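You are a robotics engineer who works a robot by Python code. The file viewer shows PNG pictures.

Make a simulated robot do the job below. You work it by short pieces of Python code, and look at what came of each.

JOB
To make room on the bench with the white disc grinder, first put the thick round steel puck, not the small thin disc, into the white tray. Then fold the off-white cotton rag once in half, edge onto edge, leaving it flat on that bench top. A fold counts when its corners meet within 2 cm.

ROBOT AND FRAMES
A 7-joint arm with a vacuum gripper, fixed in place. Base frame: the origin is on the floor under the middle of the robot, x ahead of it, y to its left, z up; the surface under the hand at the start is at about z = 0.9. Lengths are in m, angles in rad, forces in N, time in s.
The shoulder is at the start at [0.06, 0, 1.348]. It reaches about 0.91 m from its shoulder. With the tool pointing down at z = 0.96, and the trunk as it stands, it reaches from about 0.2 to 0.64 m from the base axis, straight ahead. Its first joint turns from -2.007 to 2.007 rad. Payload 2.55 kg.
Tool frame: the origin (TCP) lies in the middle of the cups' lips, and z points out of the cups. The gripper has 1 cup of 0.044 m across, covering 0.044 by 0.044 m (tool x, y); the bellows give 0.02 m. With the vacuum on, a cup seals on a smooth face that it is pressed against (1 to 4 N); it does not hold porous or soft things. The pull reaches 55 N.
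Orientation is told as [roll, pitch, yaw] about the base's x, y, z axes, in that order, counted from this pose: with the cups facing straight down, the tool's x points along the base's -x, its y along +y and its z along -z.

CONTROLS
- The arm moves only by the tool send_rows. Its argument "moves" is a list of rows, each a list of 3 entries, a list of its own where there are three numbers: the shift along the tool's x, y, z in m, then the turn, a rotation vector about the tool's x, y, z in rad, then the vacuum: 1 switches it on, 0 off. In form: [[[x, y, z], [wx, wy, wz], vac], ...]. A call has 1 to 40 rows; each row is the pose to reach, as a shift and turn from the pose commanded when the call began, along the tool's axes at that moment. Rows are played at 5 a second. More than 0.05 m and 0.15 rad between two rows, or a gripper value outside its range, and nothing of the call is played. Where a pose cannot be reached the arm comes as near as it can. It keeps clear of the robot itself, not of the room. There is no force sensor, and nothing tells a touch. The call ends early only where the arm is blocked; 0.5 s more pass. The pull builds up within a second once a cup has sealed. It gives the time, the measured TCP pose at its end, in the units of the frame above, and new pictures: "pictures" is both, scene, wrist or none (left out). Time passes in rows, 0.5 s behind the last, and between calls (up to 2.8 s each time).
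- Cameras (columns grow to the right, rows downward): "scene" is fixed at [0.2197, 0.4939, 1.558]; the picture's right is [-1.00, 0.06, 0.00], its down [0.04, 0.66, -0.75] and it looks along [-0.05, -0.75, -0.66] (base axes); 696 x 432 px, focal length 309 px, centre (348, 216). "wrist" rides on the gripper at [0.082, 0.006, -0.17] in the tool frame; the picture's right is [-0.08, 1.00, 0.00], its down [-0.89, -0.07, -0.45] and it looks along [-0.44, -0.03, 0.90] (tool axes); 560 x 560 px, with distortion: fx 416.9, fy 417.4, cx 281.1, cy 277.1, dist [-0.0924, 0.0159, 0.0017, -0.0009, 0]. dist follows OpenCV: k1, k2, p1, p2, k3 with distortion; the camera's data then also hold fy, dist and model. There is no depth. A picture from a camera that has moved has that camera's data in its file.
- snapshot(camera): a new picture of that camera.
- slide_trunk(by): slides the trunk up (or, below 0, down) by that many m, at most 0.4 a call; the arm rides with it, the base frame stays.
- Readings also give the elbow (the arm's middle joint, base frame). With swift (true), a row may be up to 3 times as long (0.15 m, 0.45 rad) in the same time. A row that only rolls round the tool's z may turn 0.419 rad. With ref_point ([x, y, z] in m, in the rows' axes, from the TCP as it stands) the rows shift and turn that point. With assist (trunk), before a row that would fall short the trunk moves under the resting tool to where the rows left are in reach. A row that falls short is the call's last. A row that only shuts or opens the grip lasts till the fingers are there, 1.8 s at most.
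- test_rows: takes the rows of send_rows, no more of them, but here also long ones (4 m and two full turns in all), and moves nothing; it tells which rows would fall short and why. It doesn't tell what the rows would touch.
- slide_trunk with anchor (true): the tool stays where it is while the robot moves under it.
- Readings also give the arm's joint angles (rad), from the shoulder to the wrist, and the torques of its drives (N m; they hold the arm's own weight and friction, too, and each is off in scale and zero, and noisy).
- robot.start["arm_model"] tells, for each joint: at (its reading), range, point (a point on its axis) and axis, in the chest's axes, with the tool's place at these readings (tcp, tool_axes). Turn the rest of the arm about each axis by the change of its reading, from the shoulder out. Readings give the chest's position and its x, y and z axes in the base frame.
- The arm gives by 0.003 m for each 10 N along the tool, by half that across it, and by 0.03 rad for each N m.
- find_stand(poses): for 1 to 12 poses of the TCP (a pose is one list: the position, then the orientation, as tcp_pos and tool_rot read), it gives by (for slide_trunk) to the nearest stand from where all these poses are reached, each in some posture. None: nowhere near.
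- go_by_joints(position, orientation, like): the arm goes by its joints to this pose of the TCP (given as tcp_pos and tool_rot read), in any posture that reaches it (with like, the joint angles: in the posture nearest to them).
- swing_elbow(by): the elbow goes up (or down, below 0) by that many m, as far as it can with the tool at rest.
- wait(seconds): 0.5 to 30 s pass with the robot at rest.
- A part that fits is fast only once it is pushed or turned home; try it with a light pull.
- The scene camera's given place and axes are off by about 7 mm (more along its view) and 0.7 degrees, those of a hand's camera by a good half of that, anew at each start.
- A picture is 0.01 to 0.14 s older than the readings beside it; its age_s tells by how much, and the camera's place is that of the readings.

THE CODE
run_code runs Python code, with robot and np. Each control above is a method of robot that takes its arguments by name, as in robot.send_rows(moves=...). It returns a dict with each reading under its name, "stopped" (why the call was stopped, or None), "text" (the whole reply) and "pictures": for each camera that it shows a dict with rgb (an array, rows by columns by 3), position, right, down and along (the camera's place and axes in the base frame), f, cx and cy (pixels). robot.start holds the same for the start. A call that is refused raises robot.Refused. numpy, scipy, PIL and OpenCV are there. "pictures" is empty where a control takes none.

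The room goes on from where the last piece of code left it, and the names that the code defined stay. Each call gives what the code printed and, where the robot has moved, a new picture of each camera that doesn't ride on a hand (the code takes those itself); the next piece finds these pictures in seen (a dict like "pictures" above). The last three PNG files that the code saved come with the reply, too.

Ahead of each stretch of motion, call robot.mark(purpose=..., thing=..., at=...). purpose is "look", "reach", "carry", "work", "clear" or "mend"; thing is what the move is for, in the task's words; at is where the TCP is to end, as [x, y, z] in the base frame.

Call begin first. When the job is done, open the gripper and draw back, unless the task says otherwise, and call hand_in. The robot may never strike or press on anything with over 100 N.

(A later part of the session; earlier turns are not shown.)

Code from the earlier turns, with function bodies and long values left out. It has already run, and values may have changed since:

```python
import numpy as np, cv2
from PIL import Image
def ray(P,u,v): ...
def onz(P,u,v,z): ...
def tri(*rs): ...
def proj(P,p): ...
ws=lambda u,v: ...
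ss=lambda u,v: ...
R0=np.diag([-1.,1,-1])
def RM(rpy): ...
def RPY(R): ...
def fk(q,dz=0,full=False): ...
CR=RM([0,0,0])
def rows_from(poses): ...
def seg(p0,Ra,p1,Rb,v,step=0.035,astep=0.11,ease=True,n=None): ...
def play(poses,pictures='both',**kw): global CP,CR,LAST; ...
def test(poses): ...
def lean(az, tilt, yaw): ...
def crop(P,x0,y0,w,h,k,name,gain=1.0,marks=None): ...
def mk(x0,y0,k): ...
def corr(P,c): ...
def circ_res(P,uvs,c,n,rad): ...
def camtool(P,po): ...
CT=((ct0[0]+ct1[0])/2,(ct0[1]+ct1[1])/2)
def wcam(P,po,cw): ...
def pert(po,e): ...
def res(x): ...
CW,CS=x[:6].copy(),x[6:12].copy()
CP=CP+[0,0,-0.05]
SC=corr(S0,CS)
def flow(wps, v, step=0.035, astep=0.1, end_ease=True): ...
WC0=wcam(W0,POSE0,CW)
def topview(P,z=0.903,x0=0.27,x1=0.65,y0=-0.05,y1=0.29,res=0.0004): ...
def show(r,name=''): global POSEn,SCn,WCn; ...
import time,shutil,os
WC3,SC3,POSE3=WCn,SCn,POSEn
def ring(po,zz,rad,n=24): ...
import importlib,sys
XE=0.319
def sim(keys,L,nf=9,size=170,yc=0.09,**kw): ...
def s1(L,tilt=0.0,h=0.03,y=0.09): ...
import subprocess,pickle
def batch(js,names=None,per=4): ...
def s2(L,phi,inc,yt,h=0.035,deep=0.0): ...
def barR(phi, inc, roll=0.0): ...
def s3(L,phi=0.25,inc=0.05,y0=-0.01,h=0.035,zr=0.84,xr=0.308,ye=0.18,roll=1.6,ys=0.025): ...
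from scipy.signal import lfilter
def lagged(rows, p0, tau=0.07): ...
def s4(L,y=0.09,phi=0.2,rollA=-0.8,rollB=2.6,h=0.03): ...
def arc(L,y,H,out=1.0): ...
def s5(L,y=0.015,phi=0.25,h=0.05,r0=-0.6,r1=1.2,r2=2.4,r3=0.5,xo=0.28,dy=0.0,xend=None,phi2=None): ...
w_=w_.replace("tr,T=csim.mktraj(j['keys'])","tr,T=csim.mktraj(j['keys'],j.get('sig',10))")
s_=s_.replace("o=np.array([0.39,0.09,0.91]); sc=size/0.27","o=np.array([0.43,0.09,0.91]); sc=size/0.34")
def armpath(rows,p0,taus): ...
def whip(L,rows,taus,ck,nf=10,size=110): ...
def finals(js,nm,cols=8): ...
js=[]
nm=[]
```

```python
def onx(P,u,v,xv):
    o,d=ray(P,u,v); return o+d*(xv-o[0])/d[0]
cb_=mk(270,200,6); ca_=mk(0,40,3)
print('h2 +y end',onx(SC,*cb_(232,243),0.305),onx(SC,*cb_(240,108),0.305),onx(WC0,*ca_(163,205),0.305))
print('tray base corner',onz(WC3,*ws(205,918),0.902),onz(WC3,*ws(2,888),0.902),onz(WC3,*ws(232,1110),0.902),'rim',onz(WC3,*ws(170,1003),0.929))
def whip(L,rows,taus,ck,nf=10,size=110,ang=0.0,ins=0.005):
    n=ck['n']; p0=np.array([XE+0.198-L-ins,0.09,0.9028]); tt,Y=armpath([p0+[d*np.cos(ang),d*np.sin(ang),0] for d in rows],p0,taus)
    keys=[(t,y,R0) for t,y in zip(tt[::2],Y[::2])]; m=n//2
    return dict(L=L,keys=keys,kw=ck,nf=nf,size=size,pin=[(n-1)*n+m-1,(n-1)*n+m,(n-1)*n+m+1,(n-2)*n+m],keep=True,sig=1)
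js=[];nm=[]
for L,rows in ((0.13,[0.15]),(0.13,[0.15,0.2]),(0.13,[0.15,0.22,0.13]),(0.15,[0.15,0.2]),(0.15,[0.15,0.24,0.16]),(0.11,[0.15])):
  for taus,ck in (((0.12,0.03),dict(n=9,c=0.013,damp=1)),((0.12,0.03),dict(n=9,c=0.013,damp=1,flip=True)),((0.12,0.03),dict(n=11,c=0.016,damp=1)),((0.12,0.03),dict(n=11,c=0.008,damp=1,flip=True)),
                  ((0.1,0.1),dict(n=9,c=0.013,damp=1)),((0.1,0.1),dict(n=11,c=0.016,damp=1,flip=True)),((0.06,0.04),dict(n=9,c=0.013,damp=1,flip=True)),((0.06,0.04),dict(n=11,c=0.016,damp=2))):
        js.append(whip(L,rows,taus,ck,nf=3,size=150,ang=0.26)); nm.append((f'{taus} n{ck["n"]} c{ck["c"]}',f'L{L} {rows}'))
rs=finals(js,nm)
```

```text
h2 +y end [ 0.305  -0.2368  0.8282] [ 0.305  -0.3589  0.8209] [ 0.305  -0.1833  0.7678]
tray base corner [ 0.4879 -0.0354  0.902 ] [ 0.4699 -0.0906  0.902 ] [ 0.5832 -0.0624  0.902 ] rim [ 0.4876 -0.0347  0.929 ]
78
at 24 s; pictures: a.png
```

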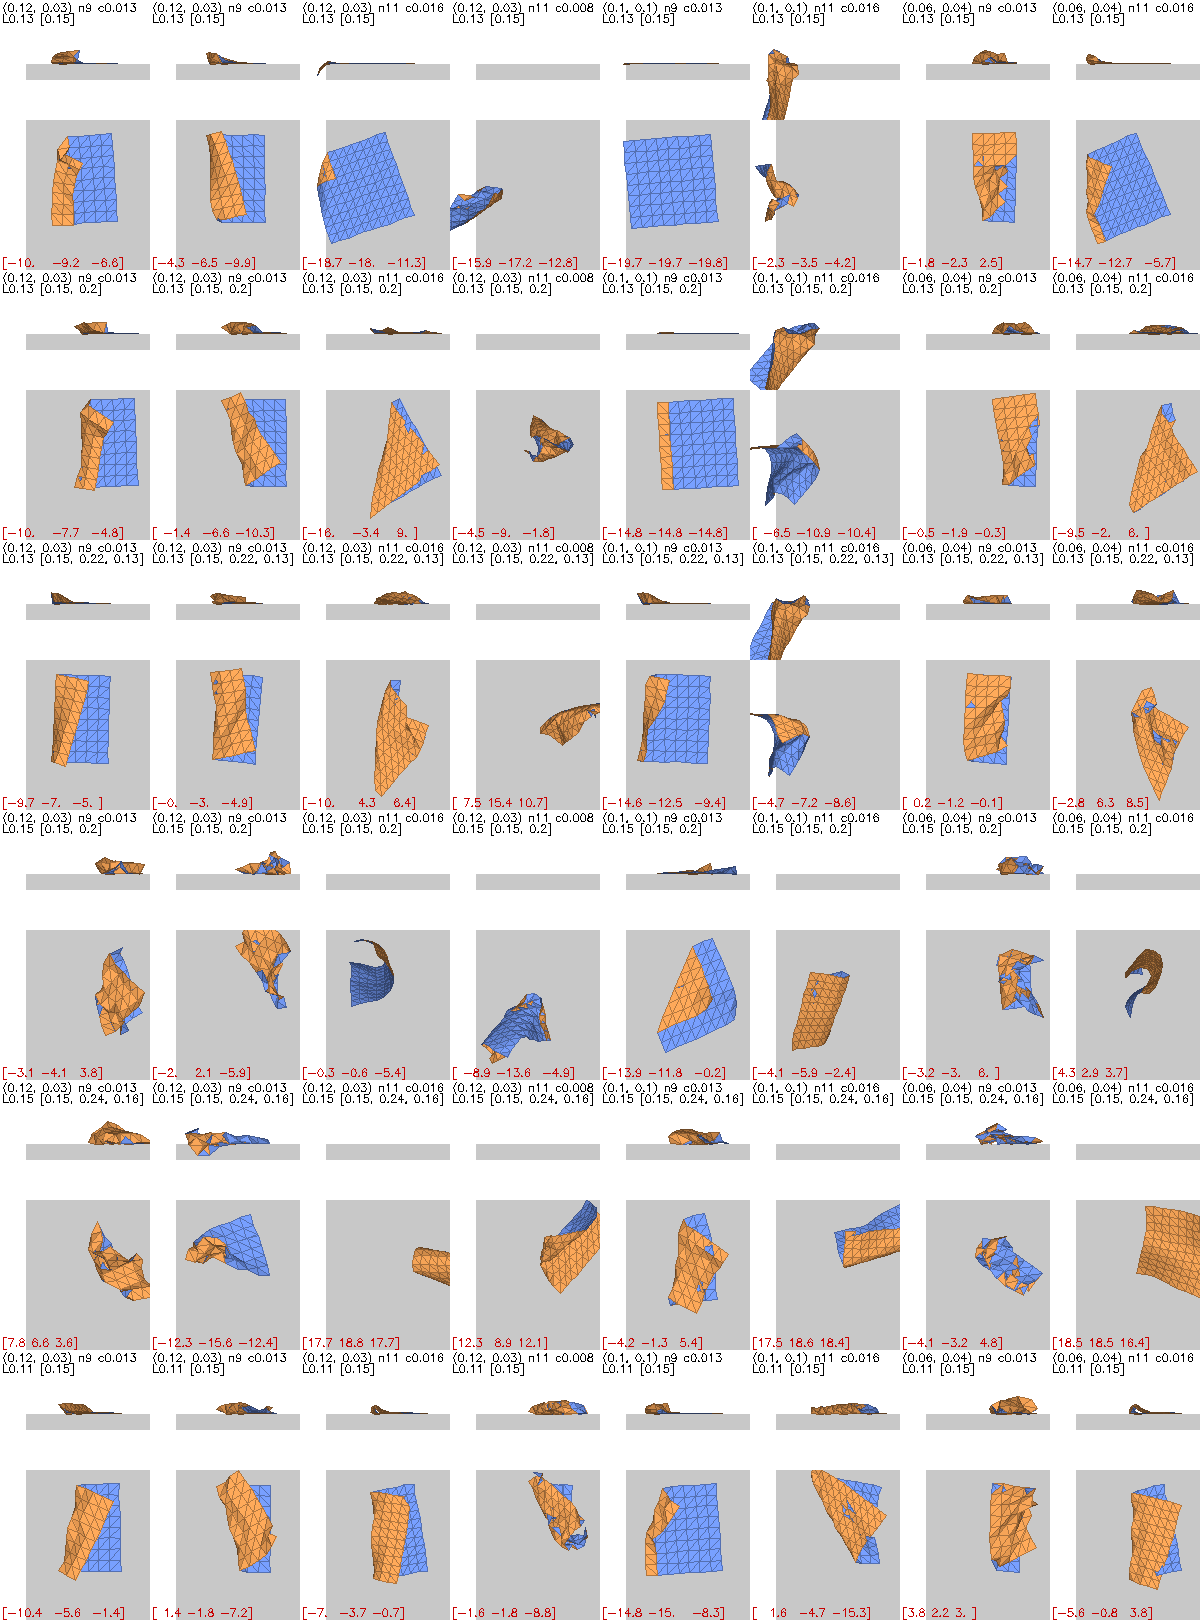

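```python
s_=open('csim.py').read()
s_=s_.replace("""    def place(s,L,yc=0.09):
        u=s.X[:,0]-L; x=s.X.copy(); x[:,1]+=yc-0.099; r=0.006""","""    def place(s,L,yc=0.09,al=0.0,hold=None):
        x=s.X.copy(); a_,b_=x[:,0]-L,x[:,1]-0.099; u=a_*np.cos(al)-b_*np.sin(al); x[:,1]=yc+a_*np.sin(al)+b_*np.cos(al); r=0.006""")
s_=s_.replace("""        s.x=x; d=s.damp; s.damp=40; mu=s.mub; s.mub=2; s.run(None,0.5); s.damp=d; s.mub=mu; s.run(None,0.3)""",
"""        s.x=x; tr=None
        if hold is not None:
            hold=np.array(hold); x[hold,2]=ZB+s.rad; s.pin=(hold,x[hold].copy()); s.notool=True; tr=lambda t:(np.zeros(3),np.eye(3))
        x[:,0]-=0.012*np.clip(-u/0.07,0,1)*(x[:,1]>0.13)*(L>0.08)
        d=s.damp; s.damp=40; mu=s.mub; s.mub=2; s.run(tr,0.5); s.damp=d; s.mub=mu; s.run(tr,0.4); s.pin=None; s.notool=False""")
s_=s_.replace("""        return d,n
    def selfpairs""","""        e=q-np.stack([np.maximum(q[:,0]*(q[:,1]<0.15),0.3055),np.clip(q[:,1],0.1437,0.258),np.full(len(q),0.822)],1); dh=np.sqrt((e*e).sum(1))+1e-12; m=dh-0.006<d
        if m.any(): n[m]=e[m]/dh[m,None]; d=np.where(m,dh-0.006,d)
        return d,n
    def selfpairs""")
open('csim.py','w').write(s_)
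w_=open('work.py').read().replace("cl.place(j['L'],j.get('yc',0.09))","cl.place(j['L'],j.get('yc',0.09),j.get('al',0.0),j.get('pin') if j.get('keep') else None)")
open('work.py','w').write(w_)
def whip(L,rows,taus,ck,nf=3,size=150,ang=0.0,al=0.0,yc=0.09,ins=0.005):
    n=ck['n']; e=0.198-L-ins; p0=np.array([XE+e*np.cos(al),yc+e*np.sin(al),0.9028]); tt,Y=armpath([p0+[d*np.cos(ang),d*np.sin(ang),0] for d in rows],p0,taus)
    keys=[(t,y,R0) for t,y in zip(tt[::2],Y[::2])]; m=n//2
    return dict(L=L,yc=yc,al=al,keys=keys,kw=ck,nf=nf,size=size,pin=[(n-1)*n+m-1,(n-1)*n+m,(n-1)*n+m+1,(n-2)*n+m,(n-2)*n+m-1,(n-2)*n+m+1],keep=True,sig=1)
VAR=(((0.12,0.03),dict(n=9,c=0.013,damp=1)),((0.12,0.03),dict(n=9,c=0.013,damp=1,flip=True)),((0.12,0.03),dict(n=11,c=0.016,damp=1)),((0.12,0.03),dict(n=11,c=0.008,damp=1,flip=True)),
     ((0.1,0.1),dict(n=9,c=0.013,damp=1)),((0.1,0.1),dict(n=11,c=0.016,damp=1,flip=True)),((0.06,0.04),dict(n=9,c=0.013,damp=1,flip=True)),((0.06,0.04),dict(n=11,c=0.016,damp=2)))
js=[];nm=[]
for L,rows,kw in ((0.12,[0.15,0.17],dict(al=0.15,ang=0.15,yc=0.047)),(0.14,[0.15,0.2],dict(al=0.15,ang=0.15,yc=0.047)),(0.12,[0.15,0.17],dict(yc=0.072)),(0.14,[0.15,0.2],dict(yc=0.072)),(0.14,[0.15,0.2],dict(yc=0.035,ang=0.33)),(0.078,[0.15,0.07],dict(yc=0.08))):
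  for taus,ck in VAR:
        js.append(whip(L,rows,taus,ck,**kw)); nm.append((f'{taus} n{ck["n"]} c{ck["c"]}',f'L{L} {rows}',str(list(kw.values()))))
rs=finals(js,nm)
```

```text
101
at 24 s; pictures: a.png
```

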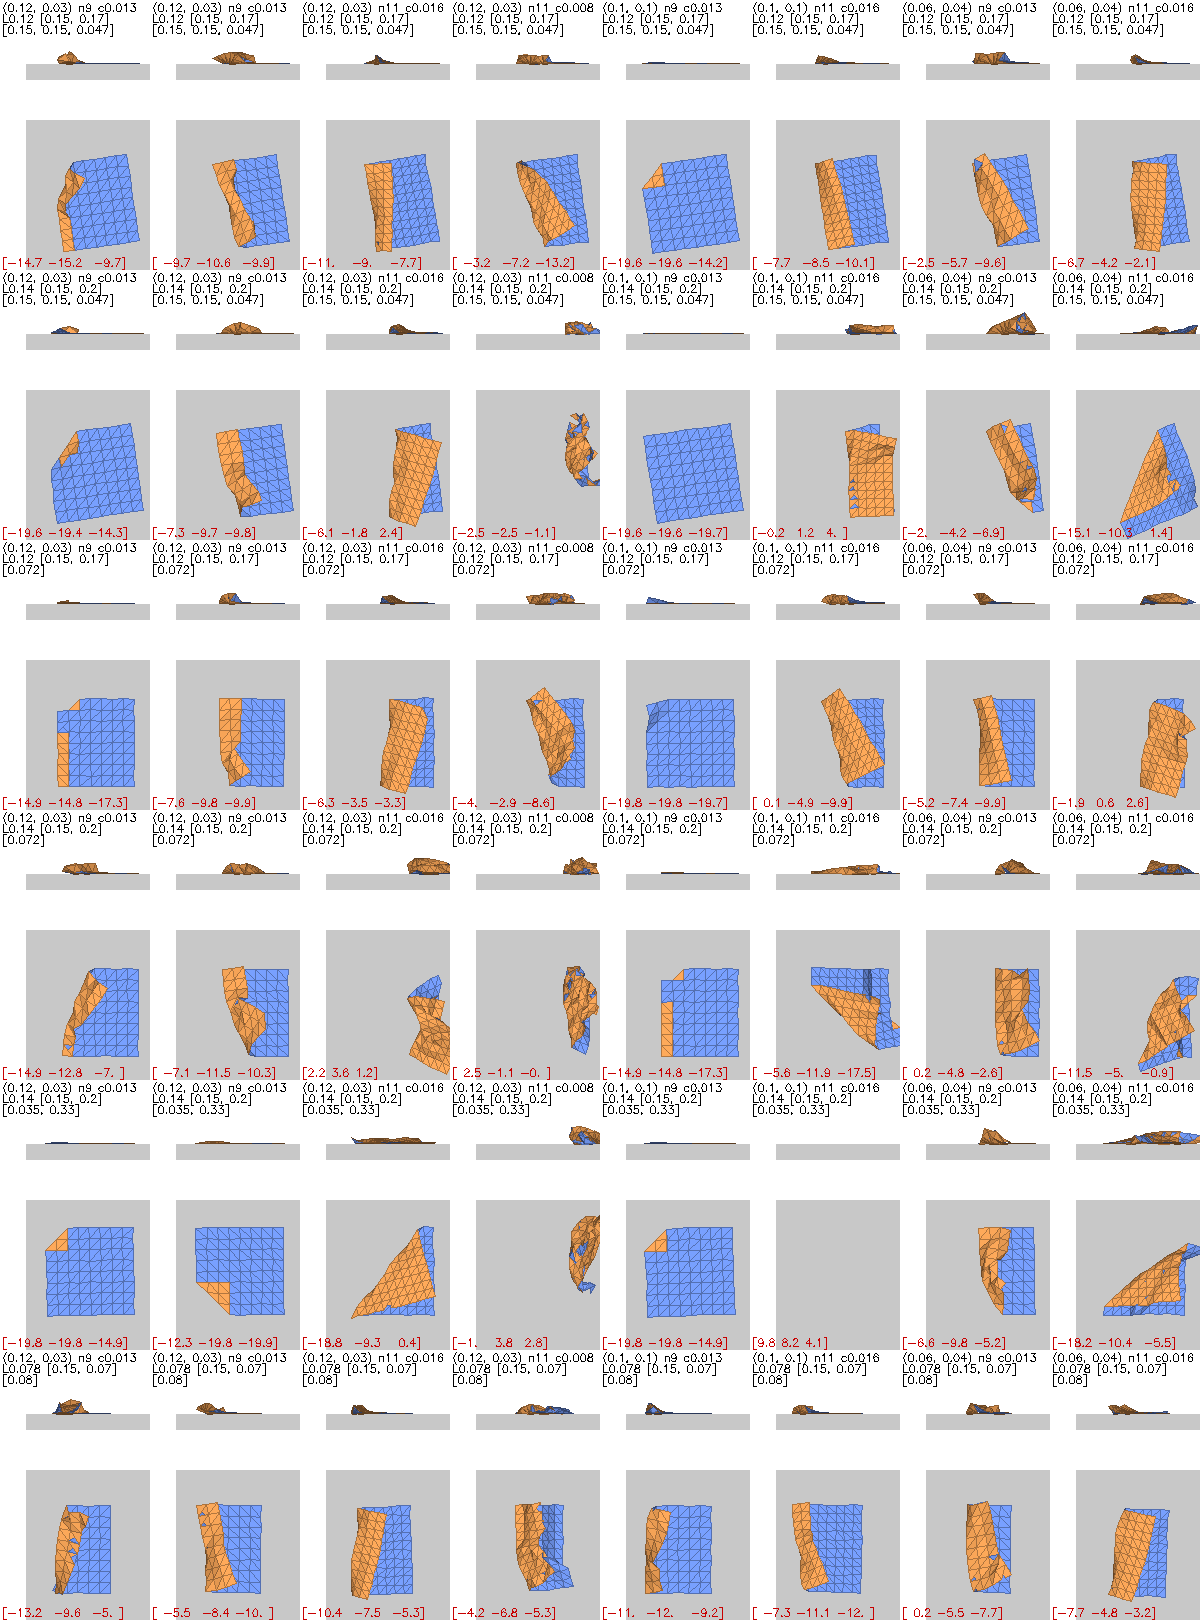

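```python
js=[];nm=[]
for L,rows,kw in ((0.08,[0.15],{}),(0.08,[0.15,0.03],{}),(0.08,[0.12,0.05],{}),(0.09,[0.15,0.06],{}),(0.10,[0.15,0.08],{}),(0.07,[0.15,0.04],{})):
  for taus,ck in VAR:
        js.append(whip(L,rows,taus,ck,yc=0.075,**kw)); nm.append((f'{taus} n{ck["n"]} c{ck["c"]}',f'L{L} {rows}'))
rs=finals(js,nm)
```

```text
106
at 24 s; pictures: a.png
```

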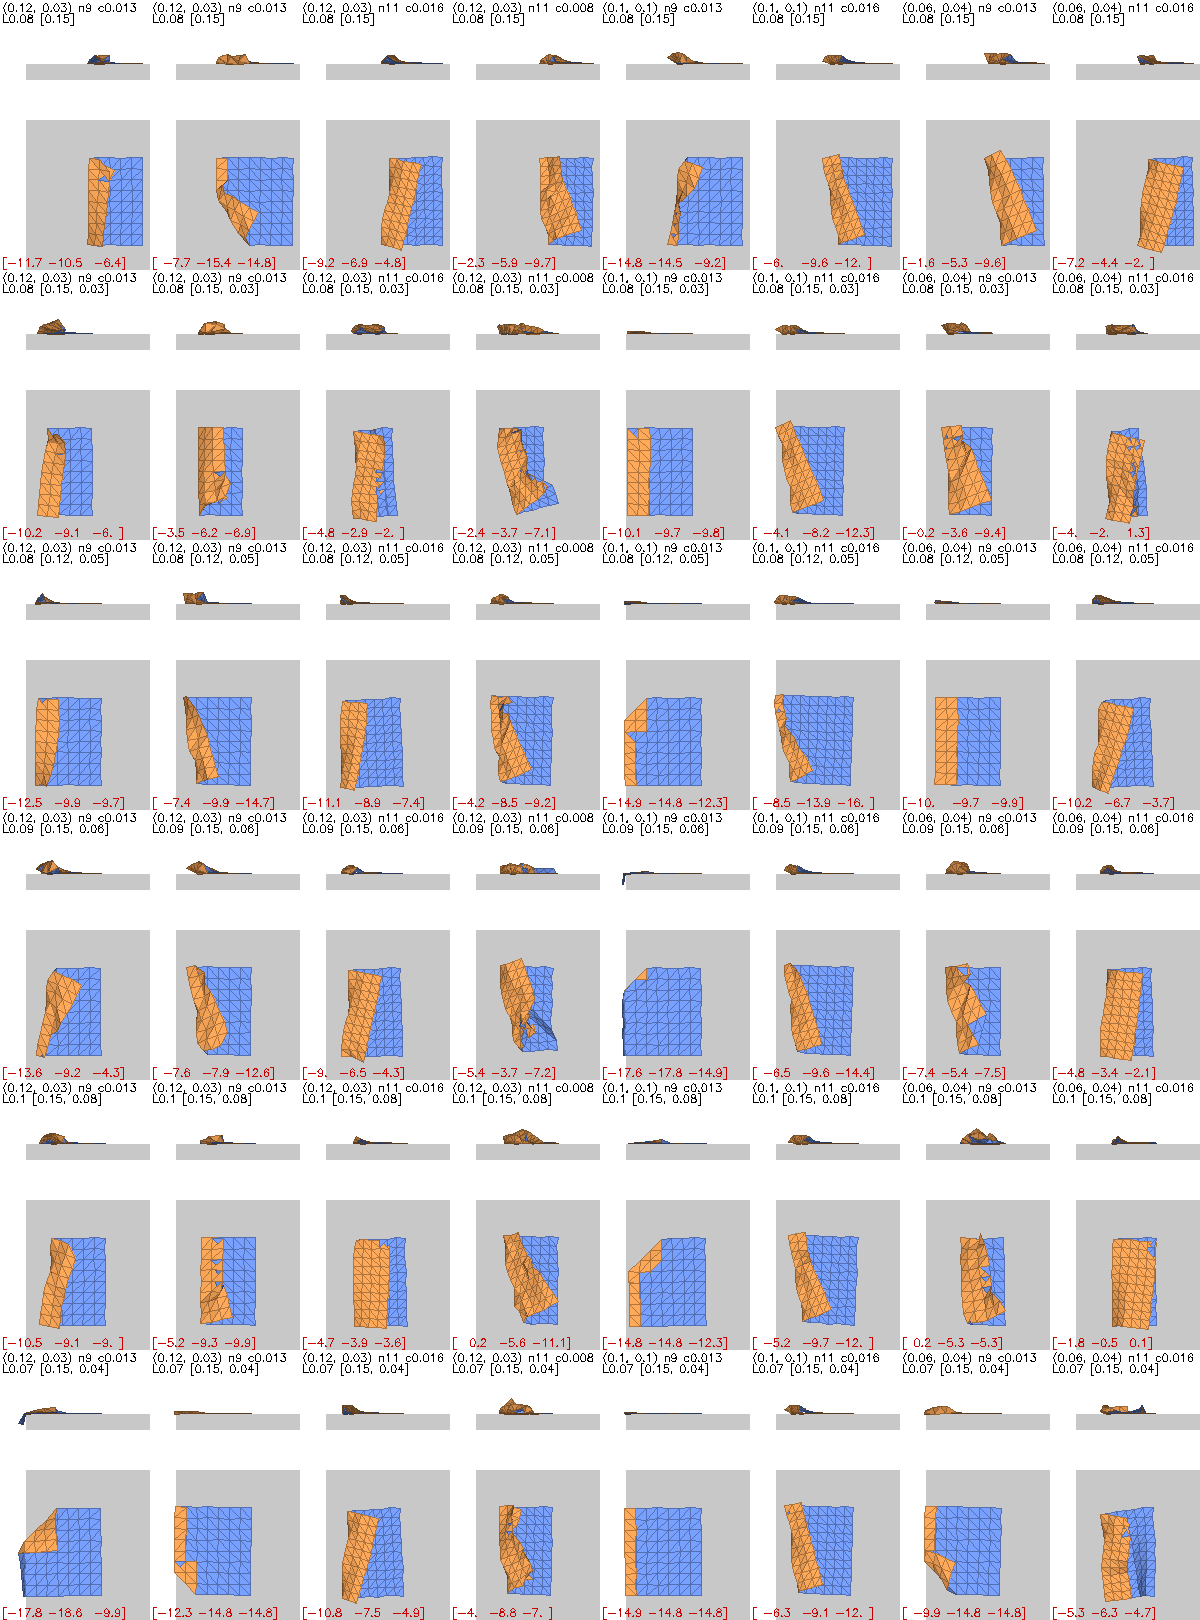

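```python
g=np.array([0.469,0.09,0.895]); g2=np.array([0.428,0.086,0.895])
robot.mark(purpose='reach',thing='off-white cotton rag',at=g.tolist())
pth=[(CP+[0,0,0.008],CR,0),(CP+[0.008,0,0.019],CR,0),(np.array([0.428,0.09,0.921]),CR,0),(g+[-0.01,0,0.021],CR,0),(g+[0,0,0.011],CR,0),(g,CR,0)]
r=play(pth,pictures='none')
robot.mark(purpose='work',thing='off-white cotton rag',at=g2.tolist())
r=play(seg(CP,CR,g2,CR,0,step=0.012)); show(r)
Image.fromarray(topview(SCn,z=0.902,x0=0.24,x1=0.56,y0=-0.06,y1=0.26)).save('c.png')
```

```text
stopped None [] t 26.4 tcp [0.4652, 0.0893, 0.8968] cmd [0.469 0.09  0.895] rot [-0.001, 0.002, -0.064] cmd [ 0.     0.    -0.068]
 q [-0.213, 0.695, 0.506, 1.546, 0.0, 0.393, 0.276] tau [0.01, -13.35, -7.93, -3.24, 0.14, 0.01, -0.16] chest [0.0021, 0.0018, 1.3049]
stopped None [] t 27.9 tcp [0.4258, 0.0864, 0.8963] cmd [0.428 0.086 0.895] rot [-0.002, 0.0, -0.063] cmd [ 0.     0.    -0.068]
 q [-0.227, 0.604, 0.565, 1.676, 0.0, 0.297, 0.29] tau [0.01, -12.3, -7.9, -2.67, 0.18, 0.09, -0.09] chest [0.0018, 0.0018, 1.3049]
at 28 s; pictures: scene, a.png, b.png, c.png
```

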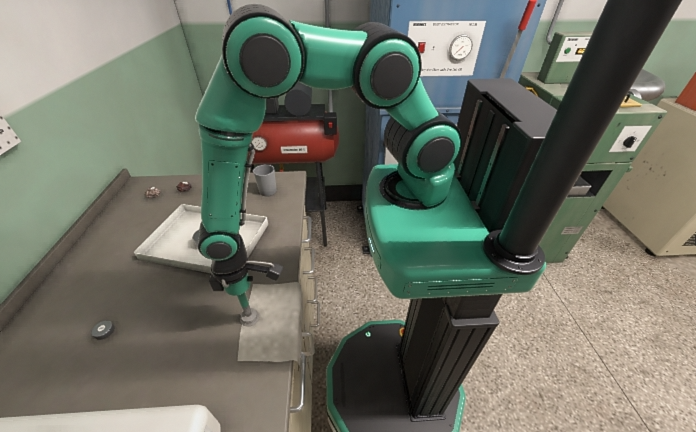

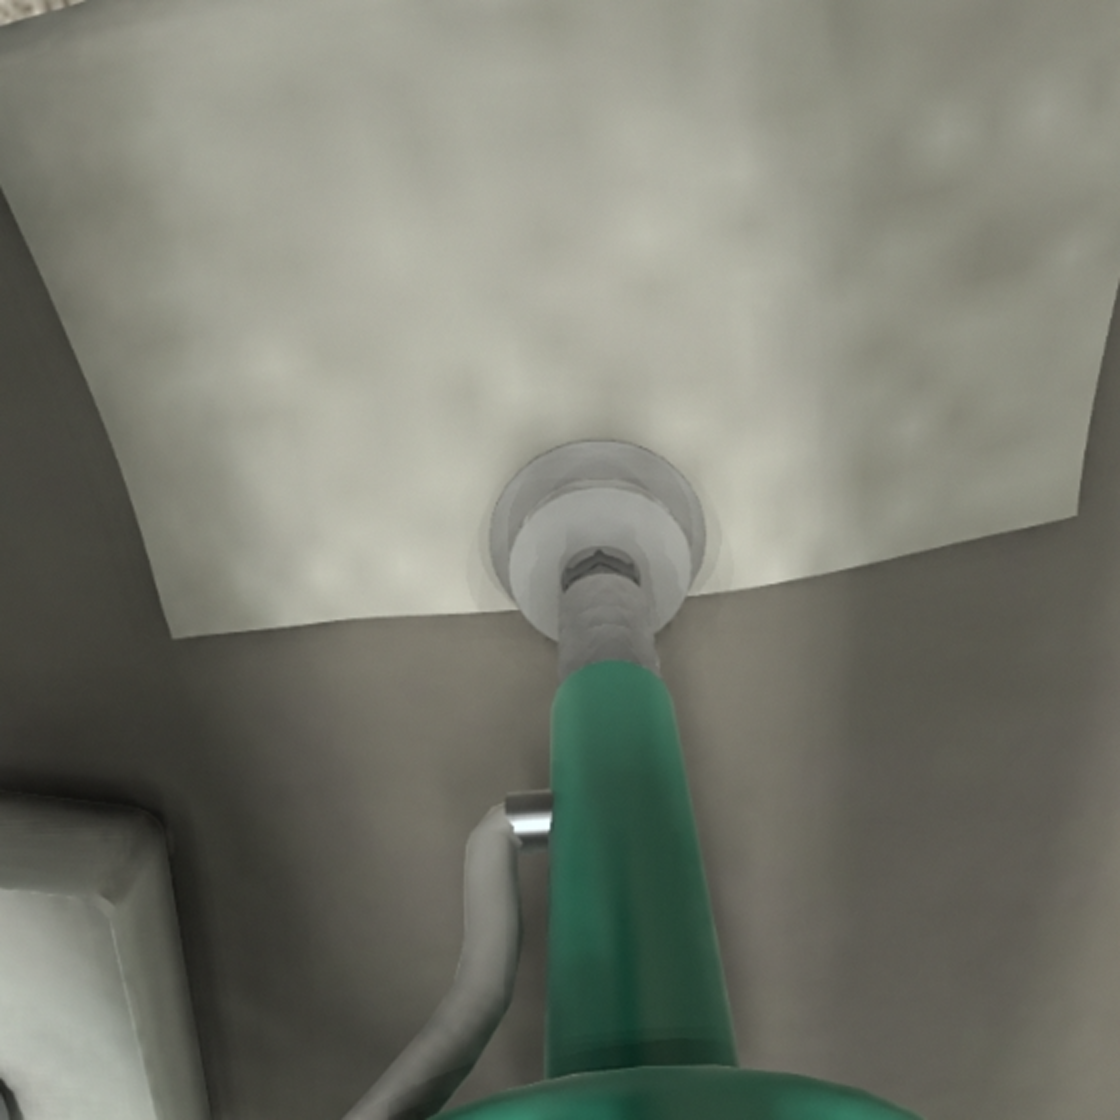

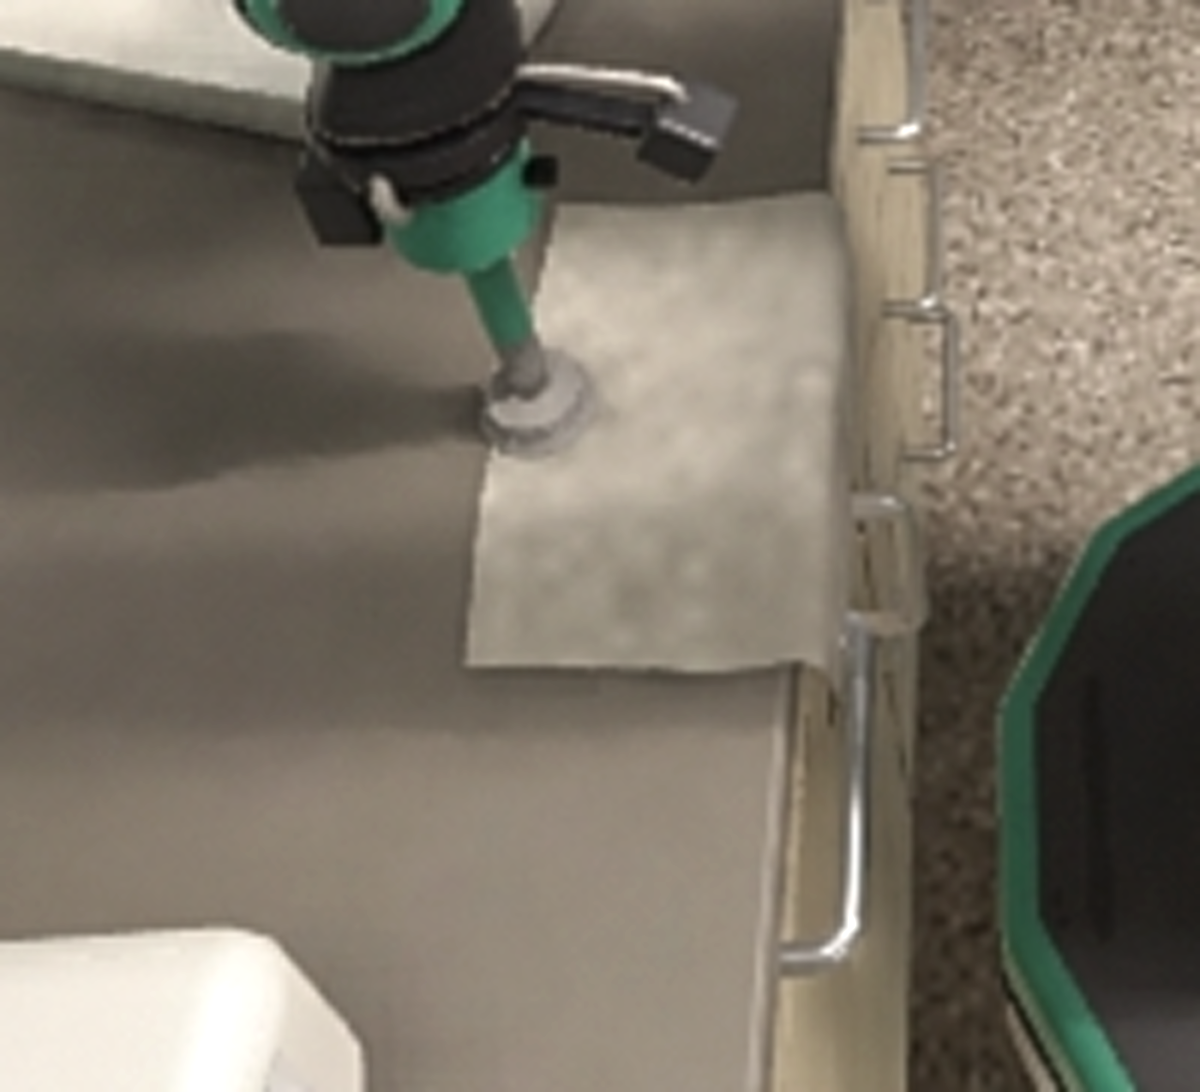

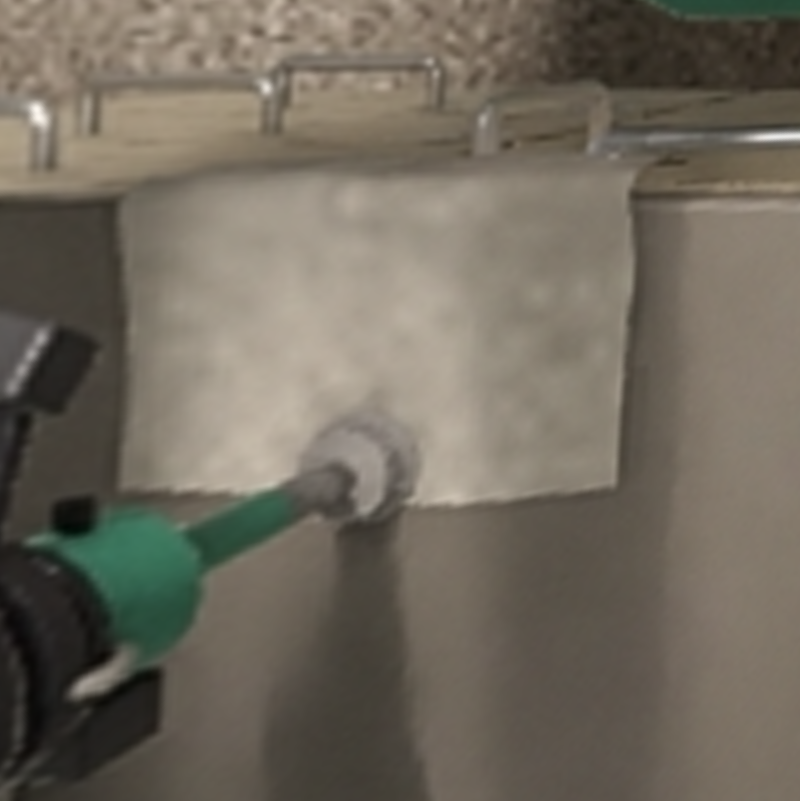

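```python
p0=CP.copy()
pth=[(p0+[0.1495,0,-0.001],CR,0),(p0+[0.055,0,-0.001],CR,0)]
t=test(pth)
robot.mark(purpose='work',thing='off-white cotton rag',at=pth[-1][0].tolist())
r=play(pth,swift=True); print(r['text']); show(r)
Image.fromarray(topview(SCn,z=0.902,x0=0.28,x1=0.60,y0=-0.06,y1=0.26)).save('c.png')
```

```text
every row is in reach
stopped None [] t 29.4 tcp [0.4802, 0.077, 0.8958] cmd [0.483 0.086 0.894] rot [0.0, -0.006, -0.064] cmd [ 0.     0.    -0.068]
 q [-0.18, 0.723, 0.503, 1.489, 0.0, 0.422, 0.243] tau [0.31, -14.23, -8.72, -3.59, 0.18, -0.09, -0.14] chest [-0.0016, 0.0012, 1.3067]
t: 29.4
tcp_pos: [0.4802, 0.077, 0.8958]
tool_rot: [0.0, -0.006, -0.064]
joint angles: [-0.18, 0.723, 0.503, 1.489, 0.0, 0.422, 0.243]
joint torques: [0.31, -14.23, -8.72, -3.59, 0.18, -0.09, -0.14]
elbow: [0.3204, 0.0489, 1.4404]
joints allow a turn about the tool's z of: [2.618, -3.142]
trunk travel left (down, up): [-0.857, 0.133]
chest position: [-0.0016, 0.0012, 1.3067]
chest axes: [[1.0, 0.0001, 0.0006], [-0.0001, 1.0, -0.0014], [-0.0006, 0.0014, 1.0]]
at 29 s; pictures: scene, a.png, b.png, c.png
```

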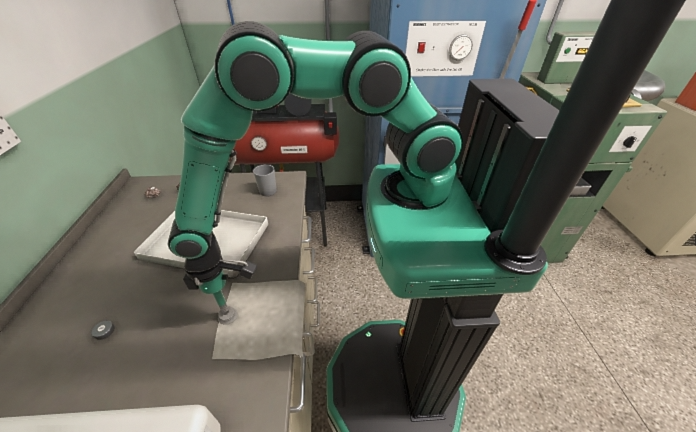

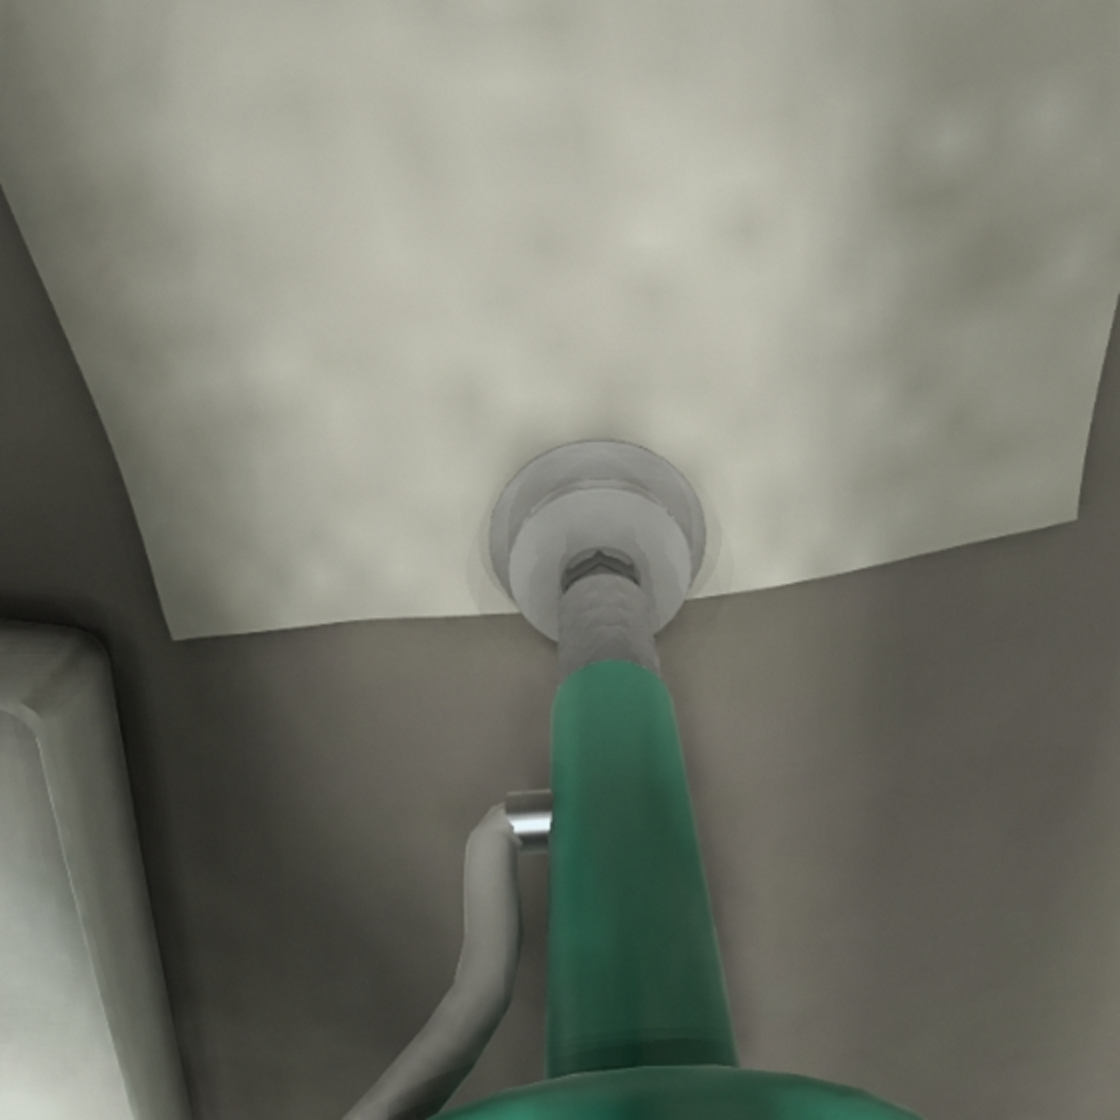

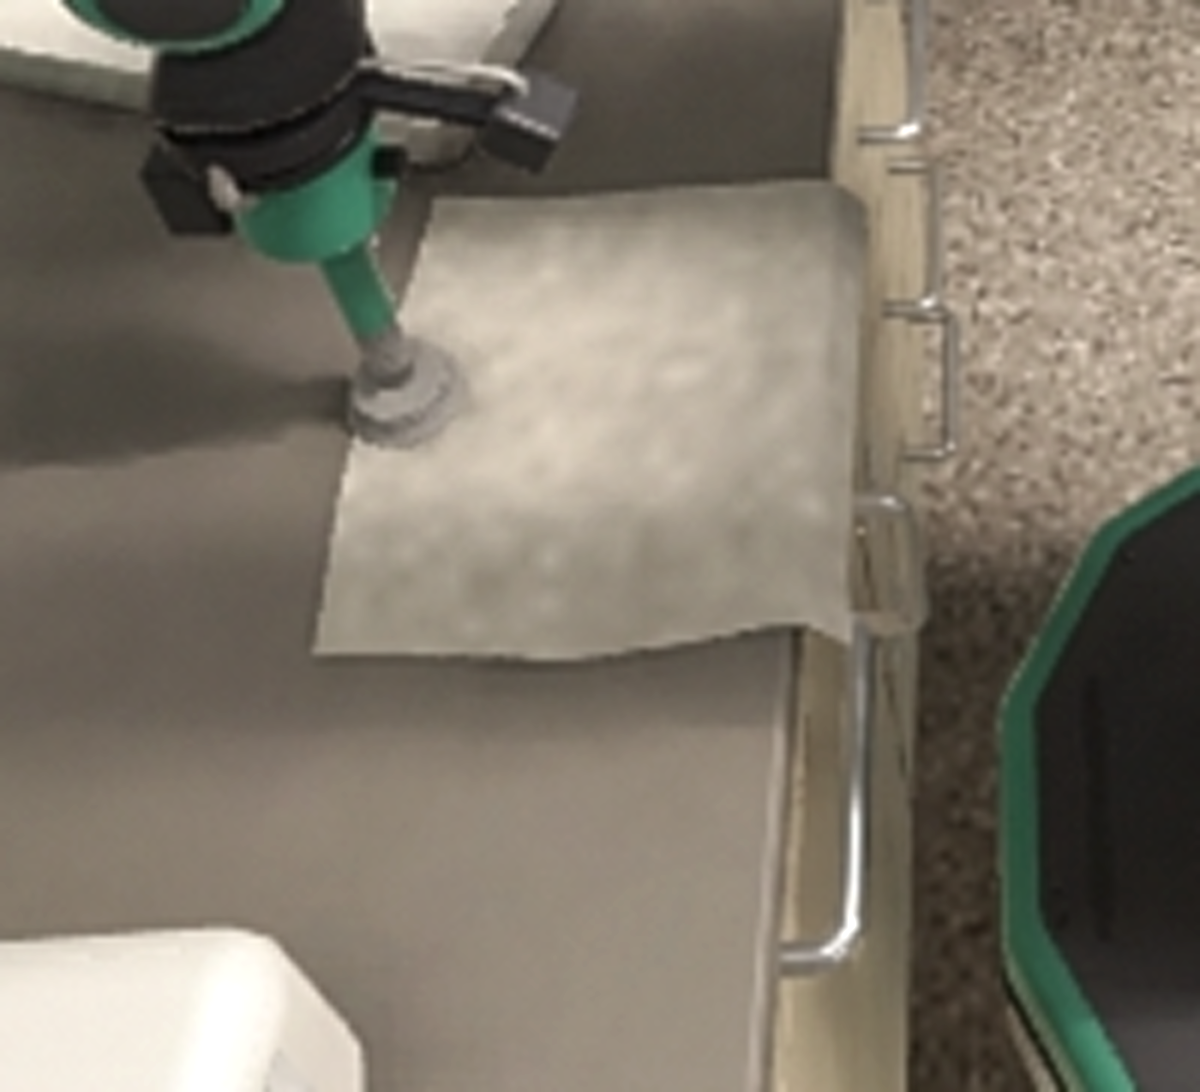

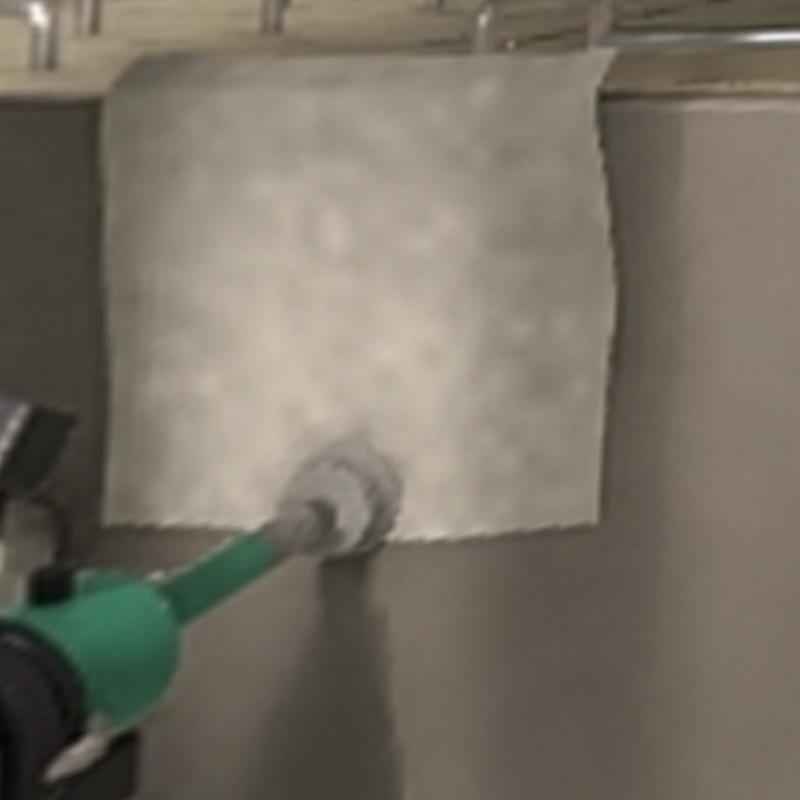

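```python
w=robot.snapshot(camera='wrist'); print(w['text']); P_=w['pictures']['wrist']
print(P_['position']-CR@CT[0], r['pictures']['wrist']['position']-CR@CT[0])
s=robot.snapshot(camera='scene'); Sx=corr(s['pictures']['scene'],CS)
Image.fromarray(topview(Sx,z=0.902,x0=0.28,x1=0.60,y0=-0.06,y1=0.26)).save('c.png')
```

```text
taken
[0.4834 0.0776 0.8949] [0.4798 0.0775 0.8961]
at 30 s; pictures: c.png
```

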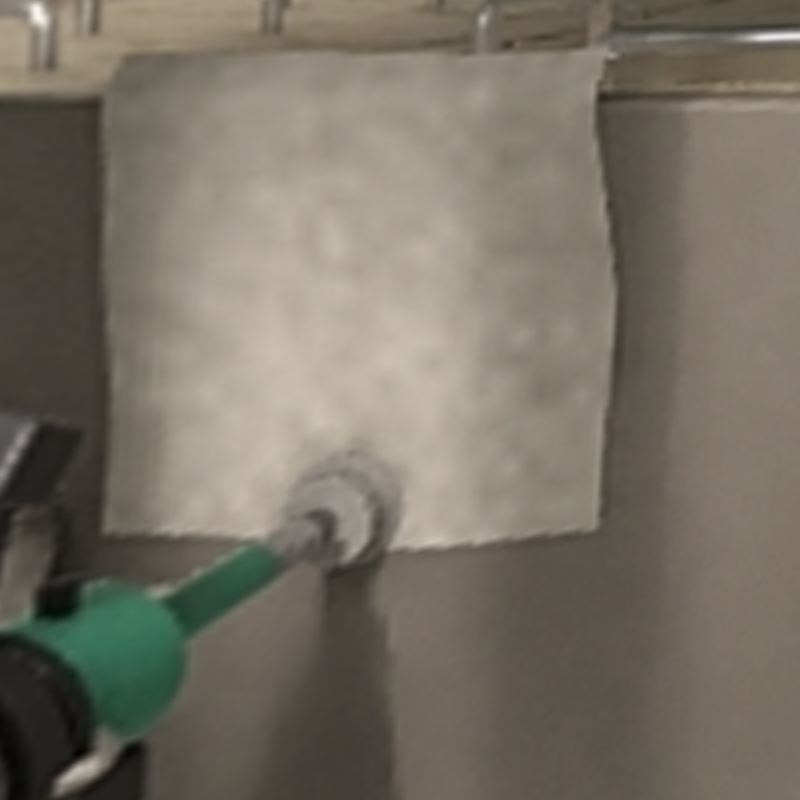

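```python
js=[];nm=[]
for L,rows,kw in ((0.082,[0.15,0.055],dict(yc=0.085)),(0.125,[0.15,0.25,0.15],dict(yc=0.03)),(0.15,[0.15,0.25,0.15],dict(yc=0.03))):
  for taus in ((0.04,0.04,0.04),(0.125,0.125)):
    for n,c in ((9,0.012),(13,0.014)):
      for damp in (1,3,6,10):
        j=whip(L,rows,taus,dict(n=n,c=c,damp=damp),ins=0.012,**kw); js.append(j); nm.append((f'{taus}',f'n{n} d{damp}',f'L{L} {rows}'))
rs=finals(js,nm)
```

```text
144
at 30 s; pictures: a.png
```

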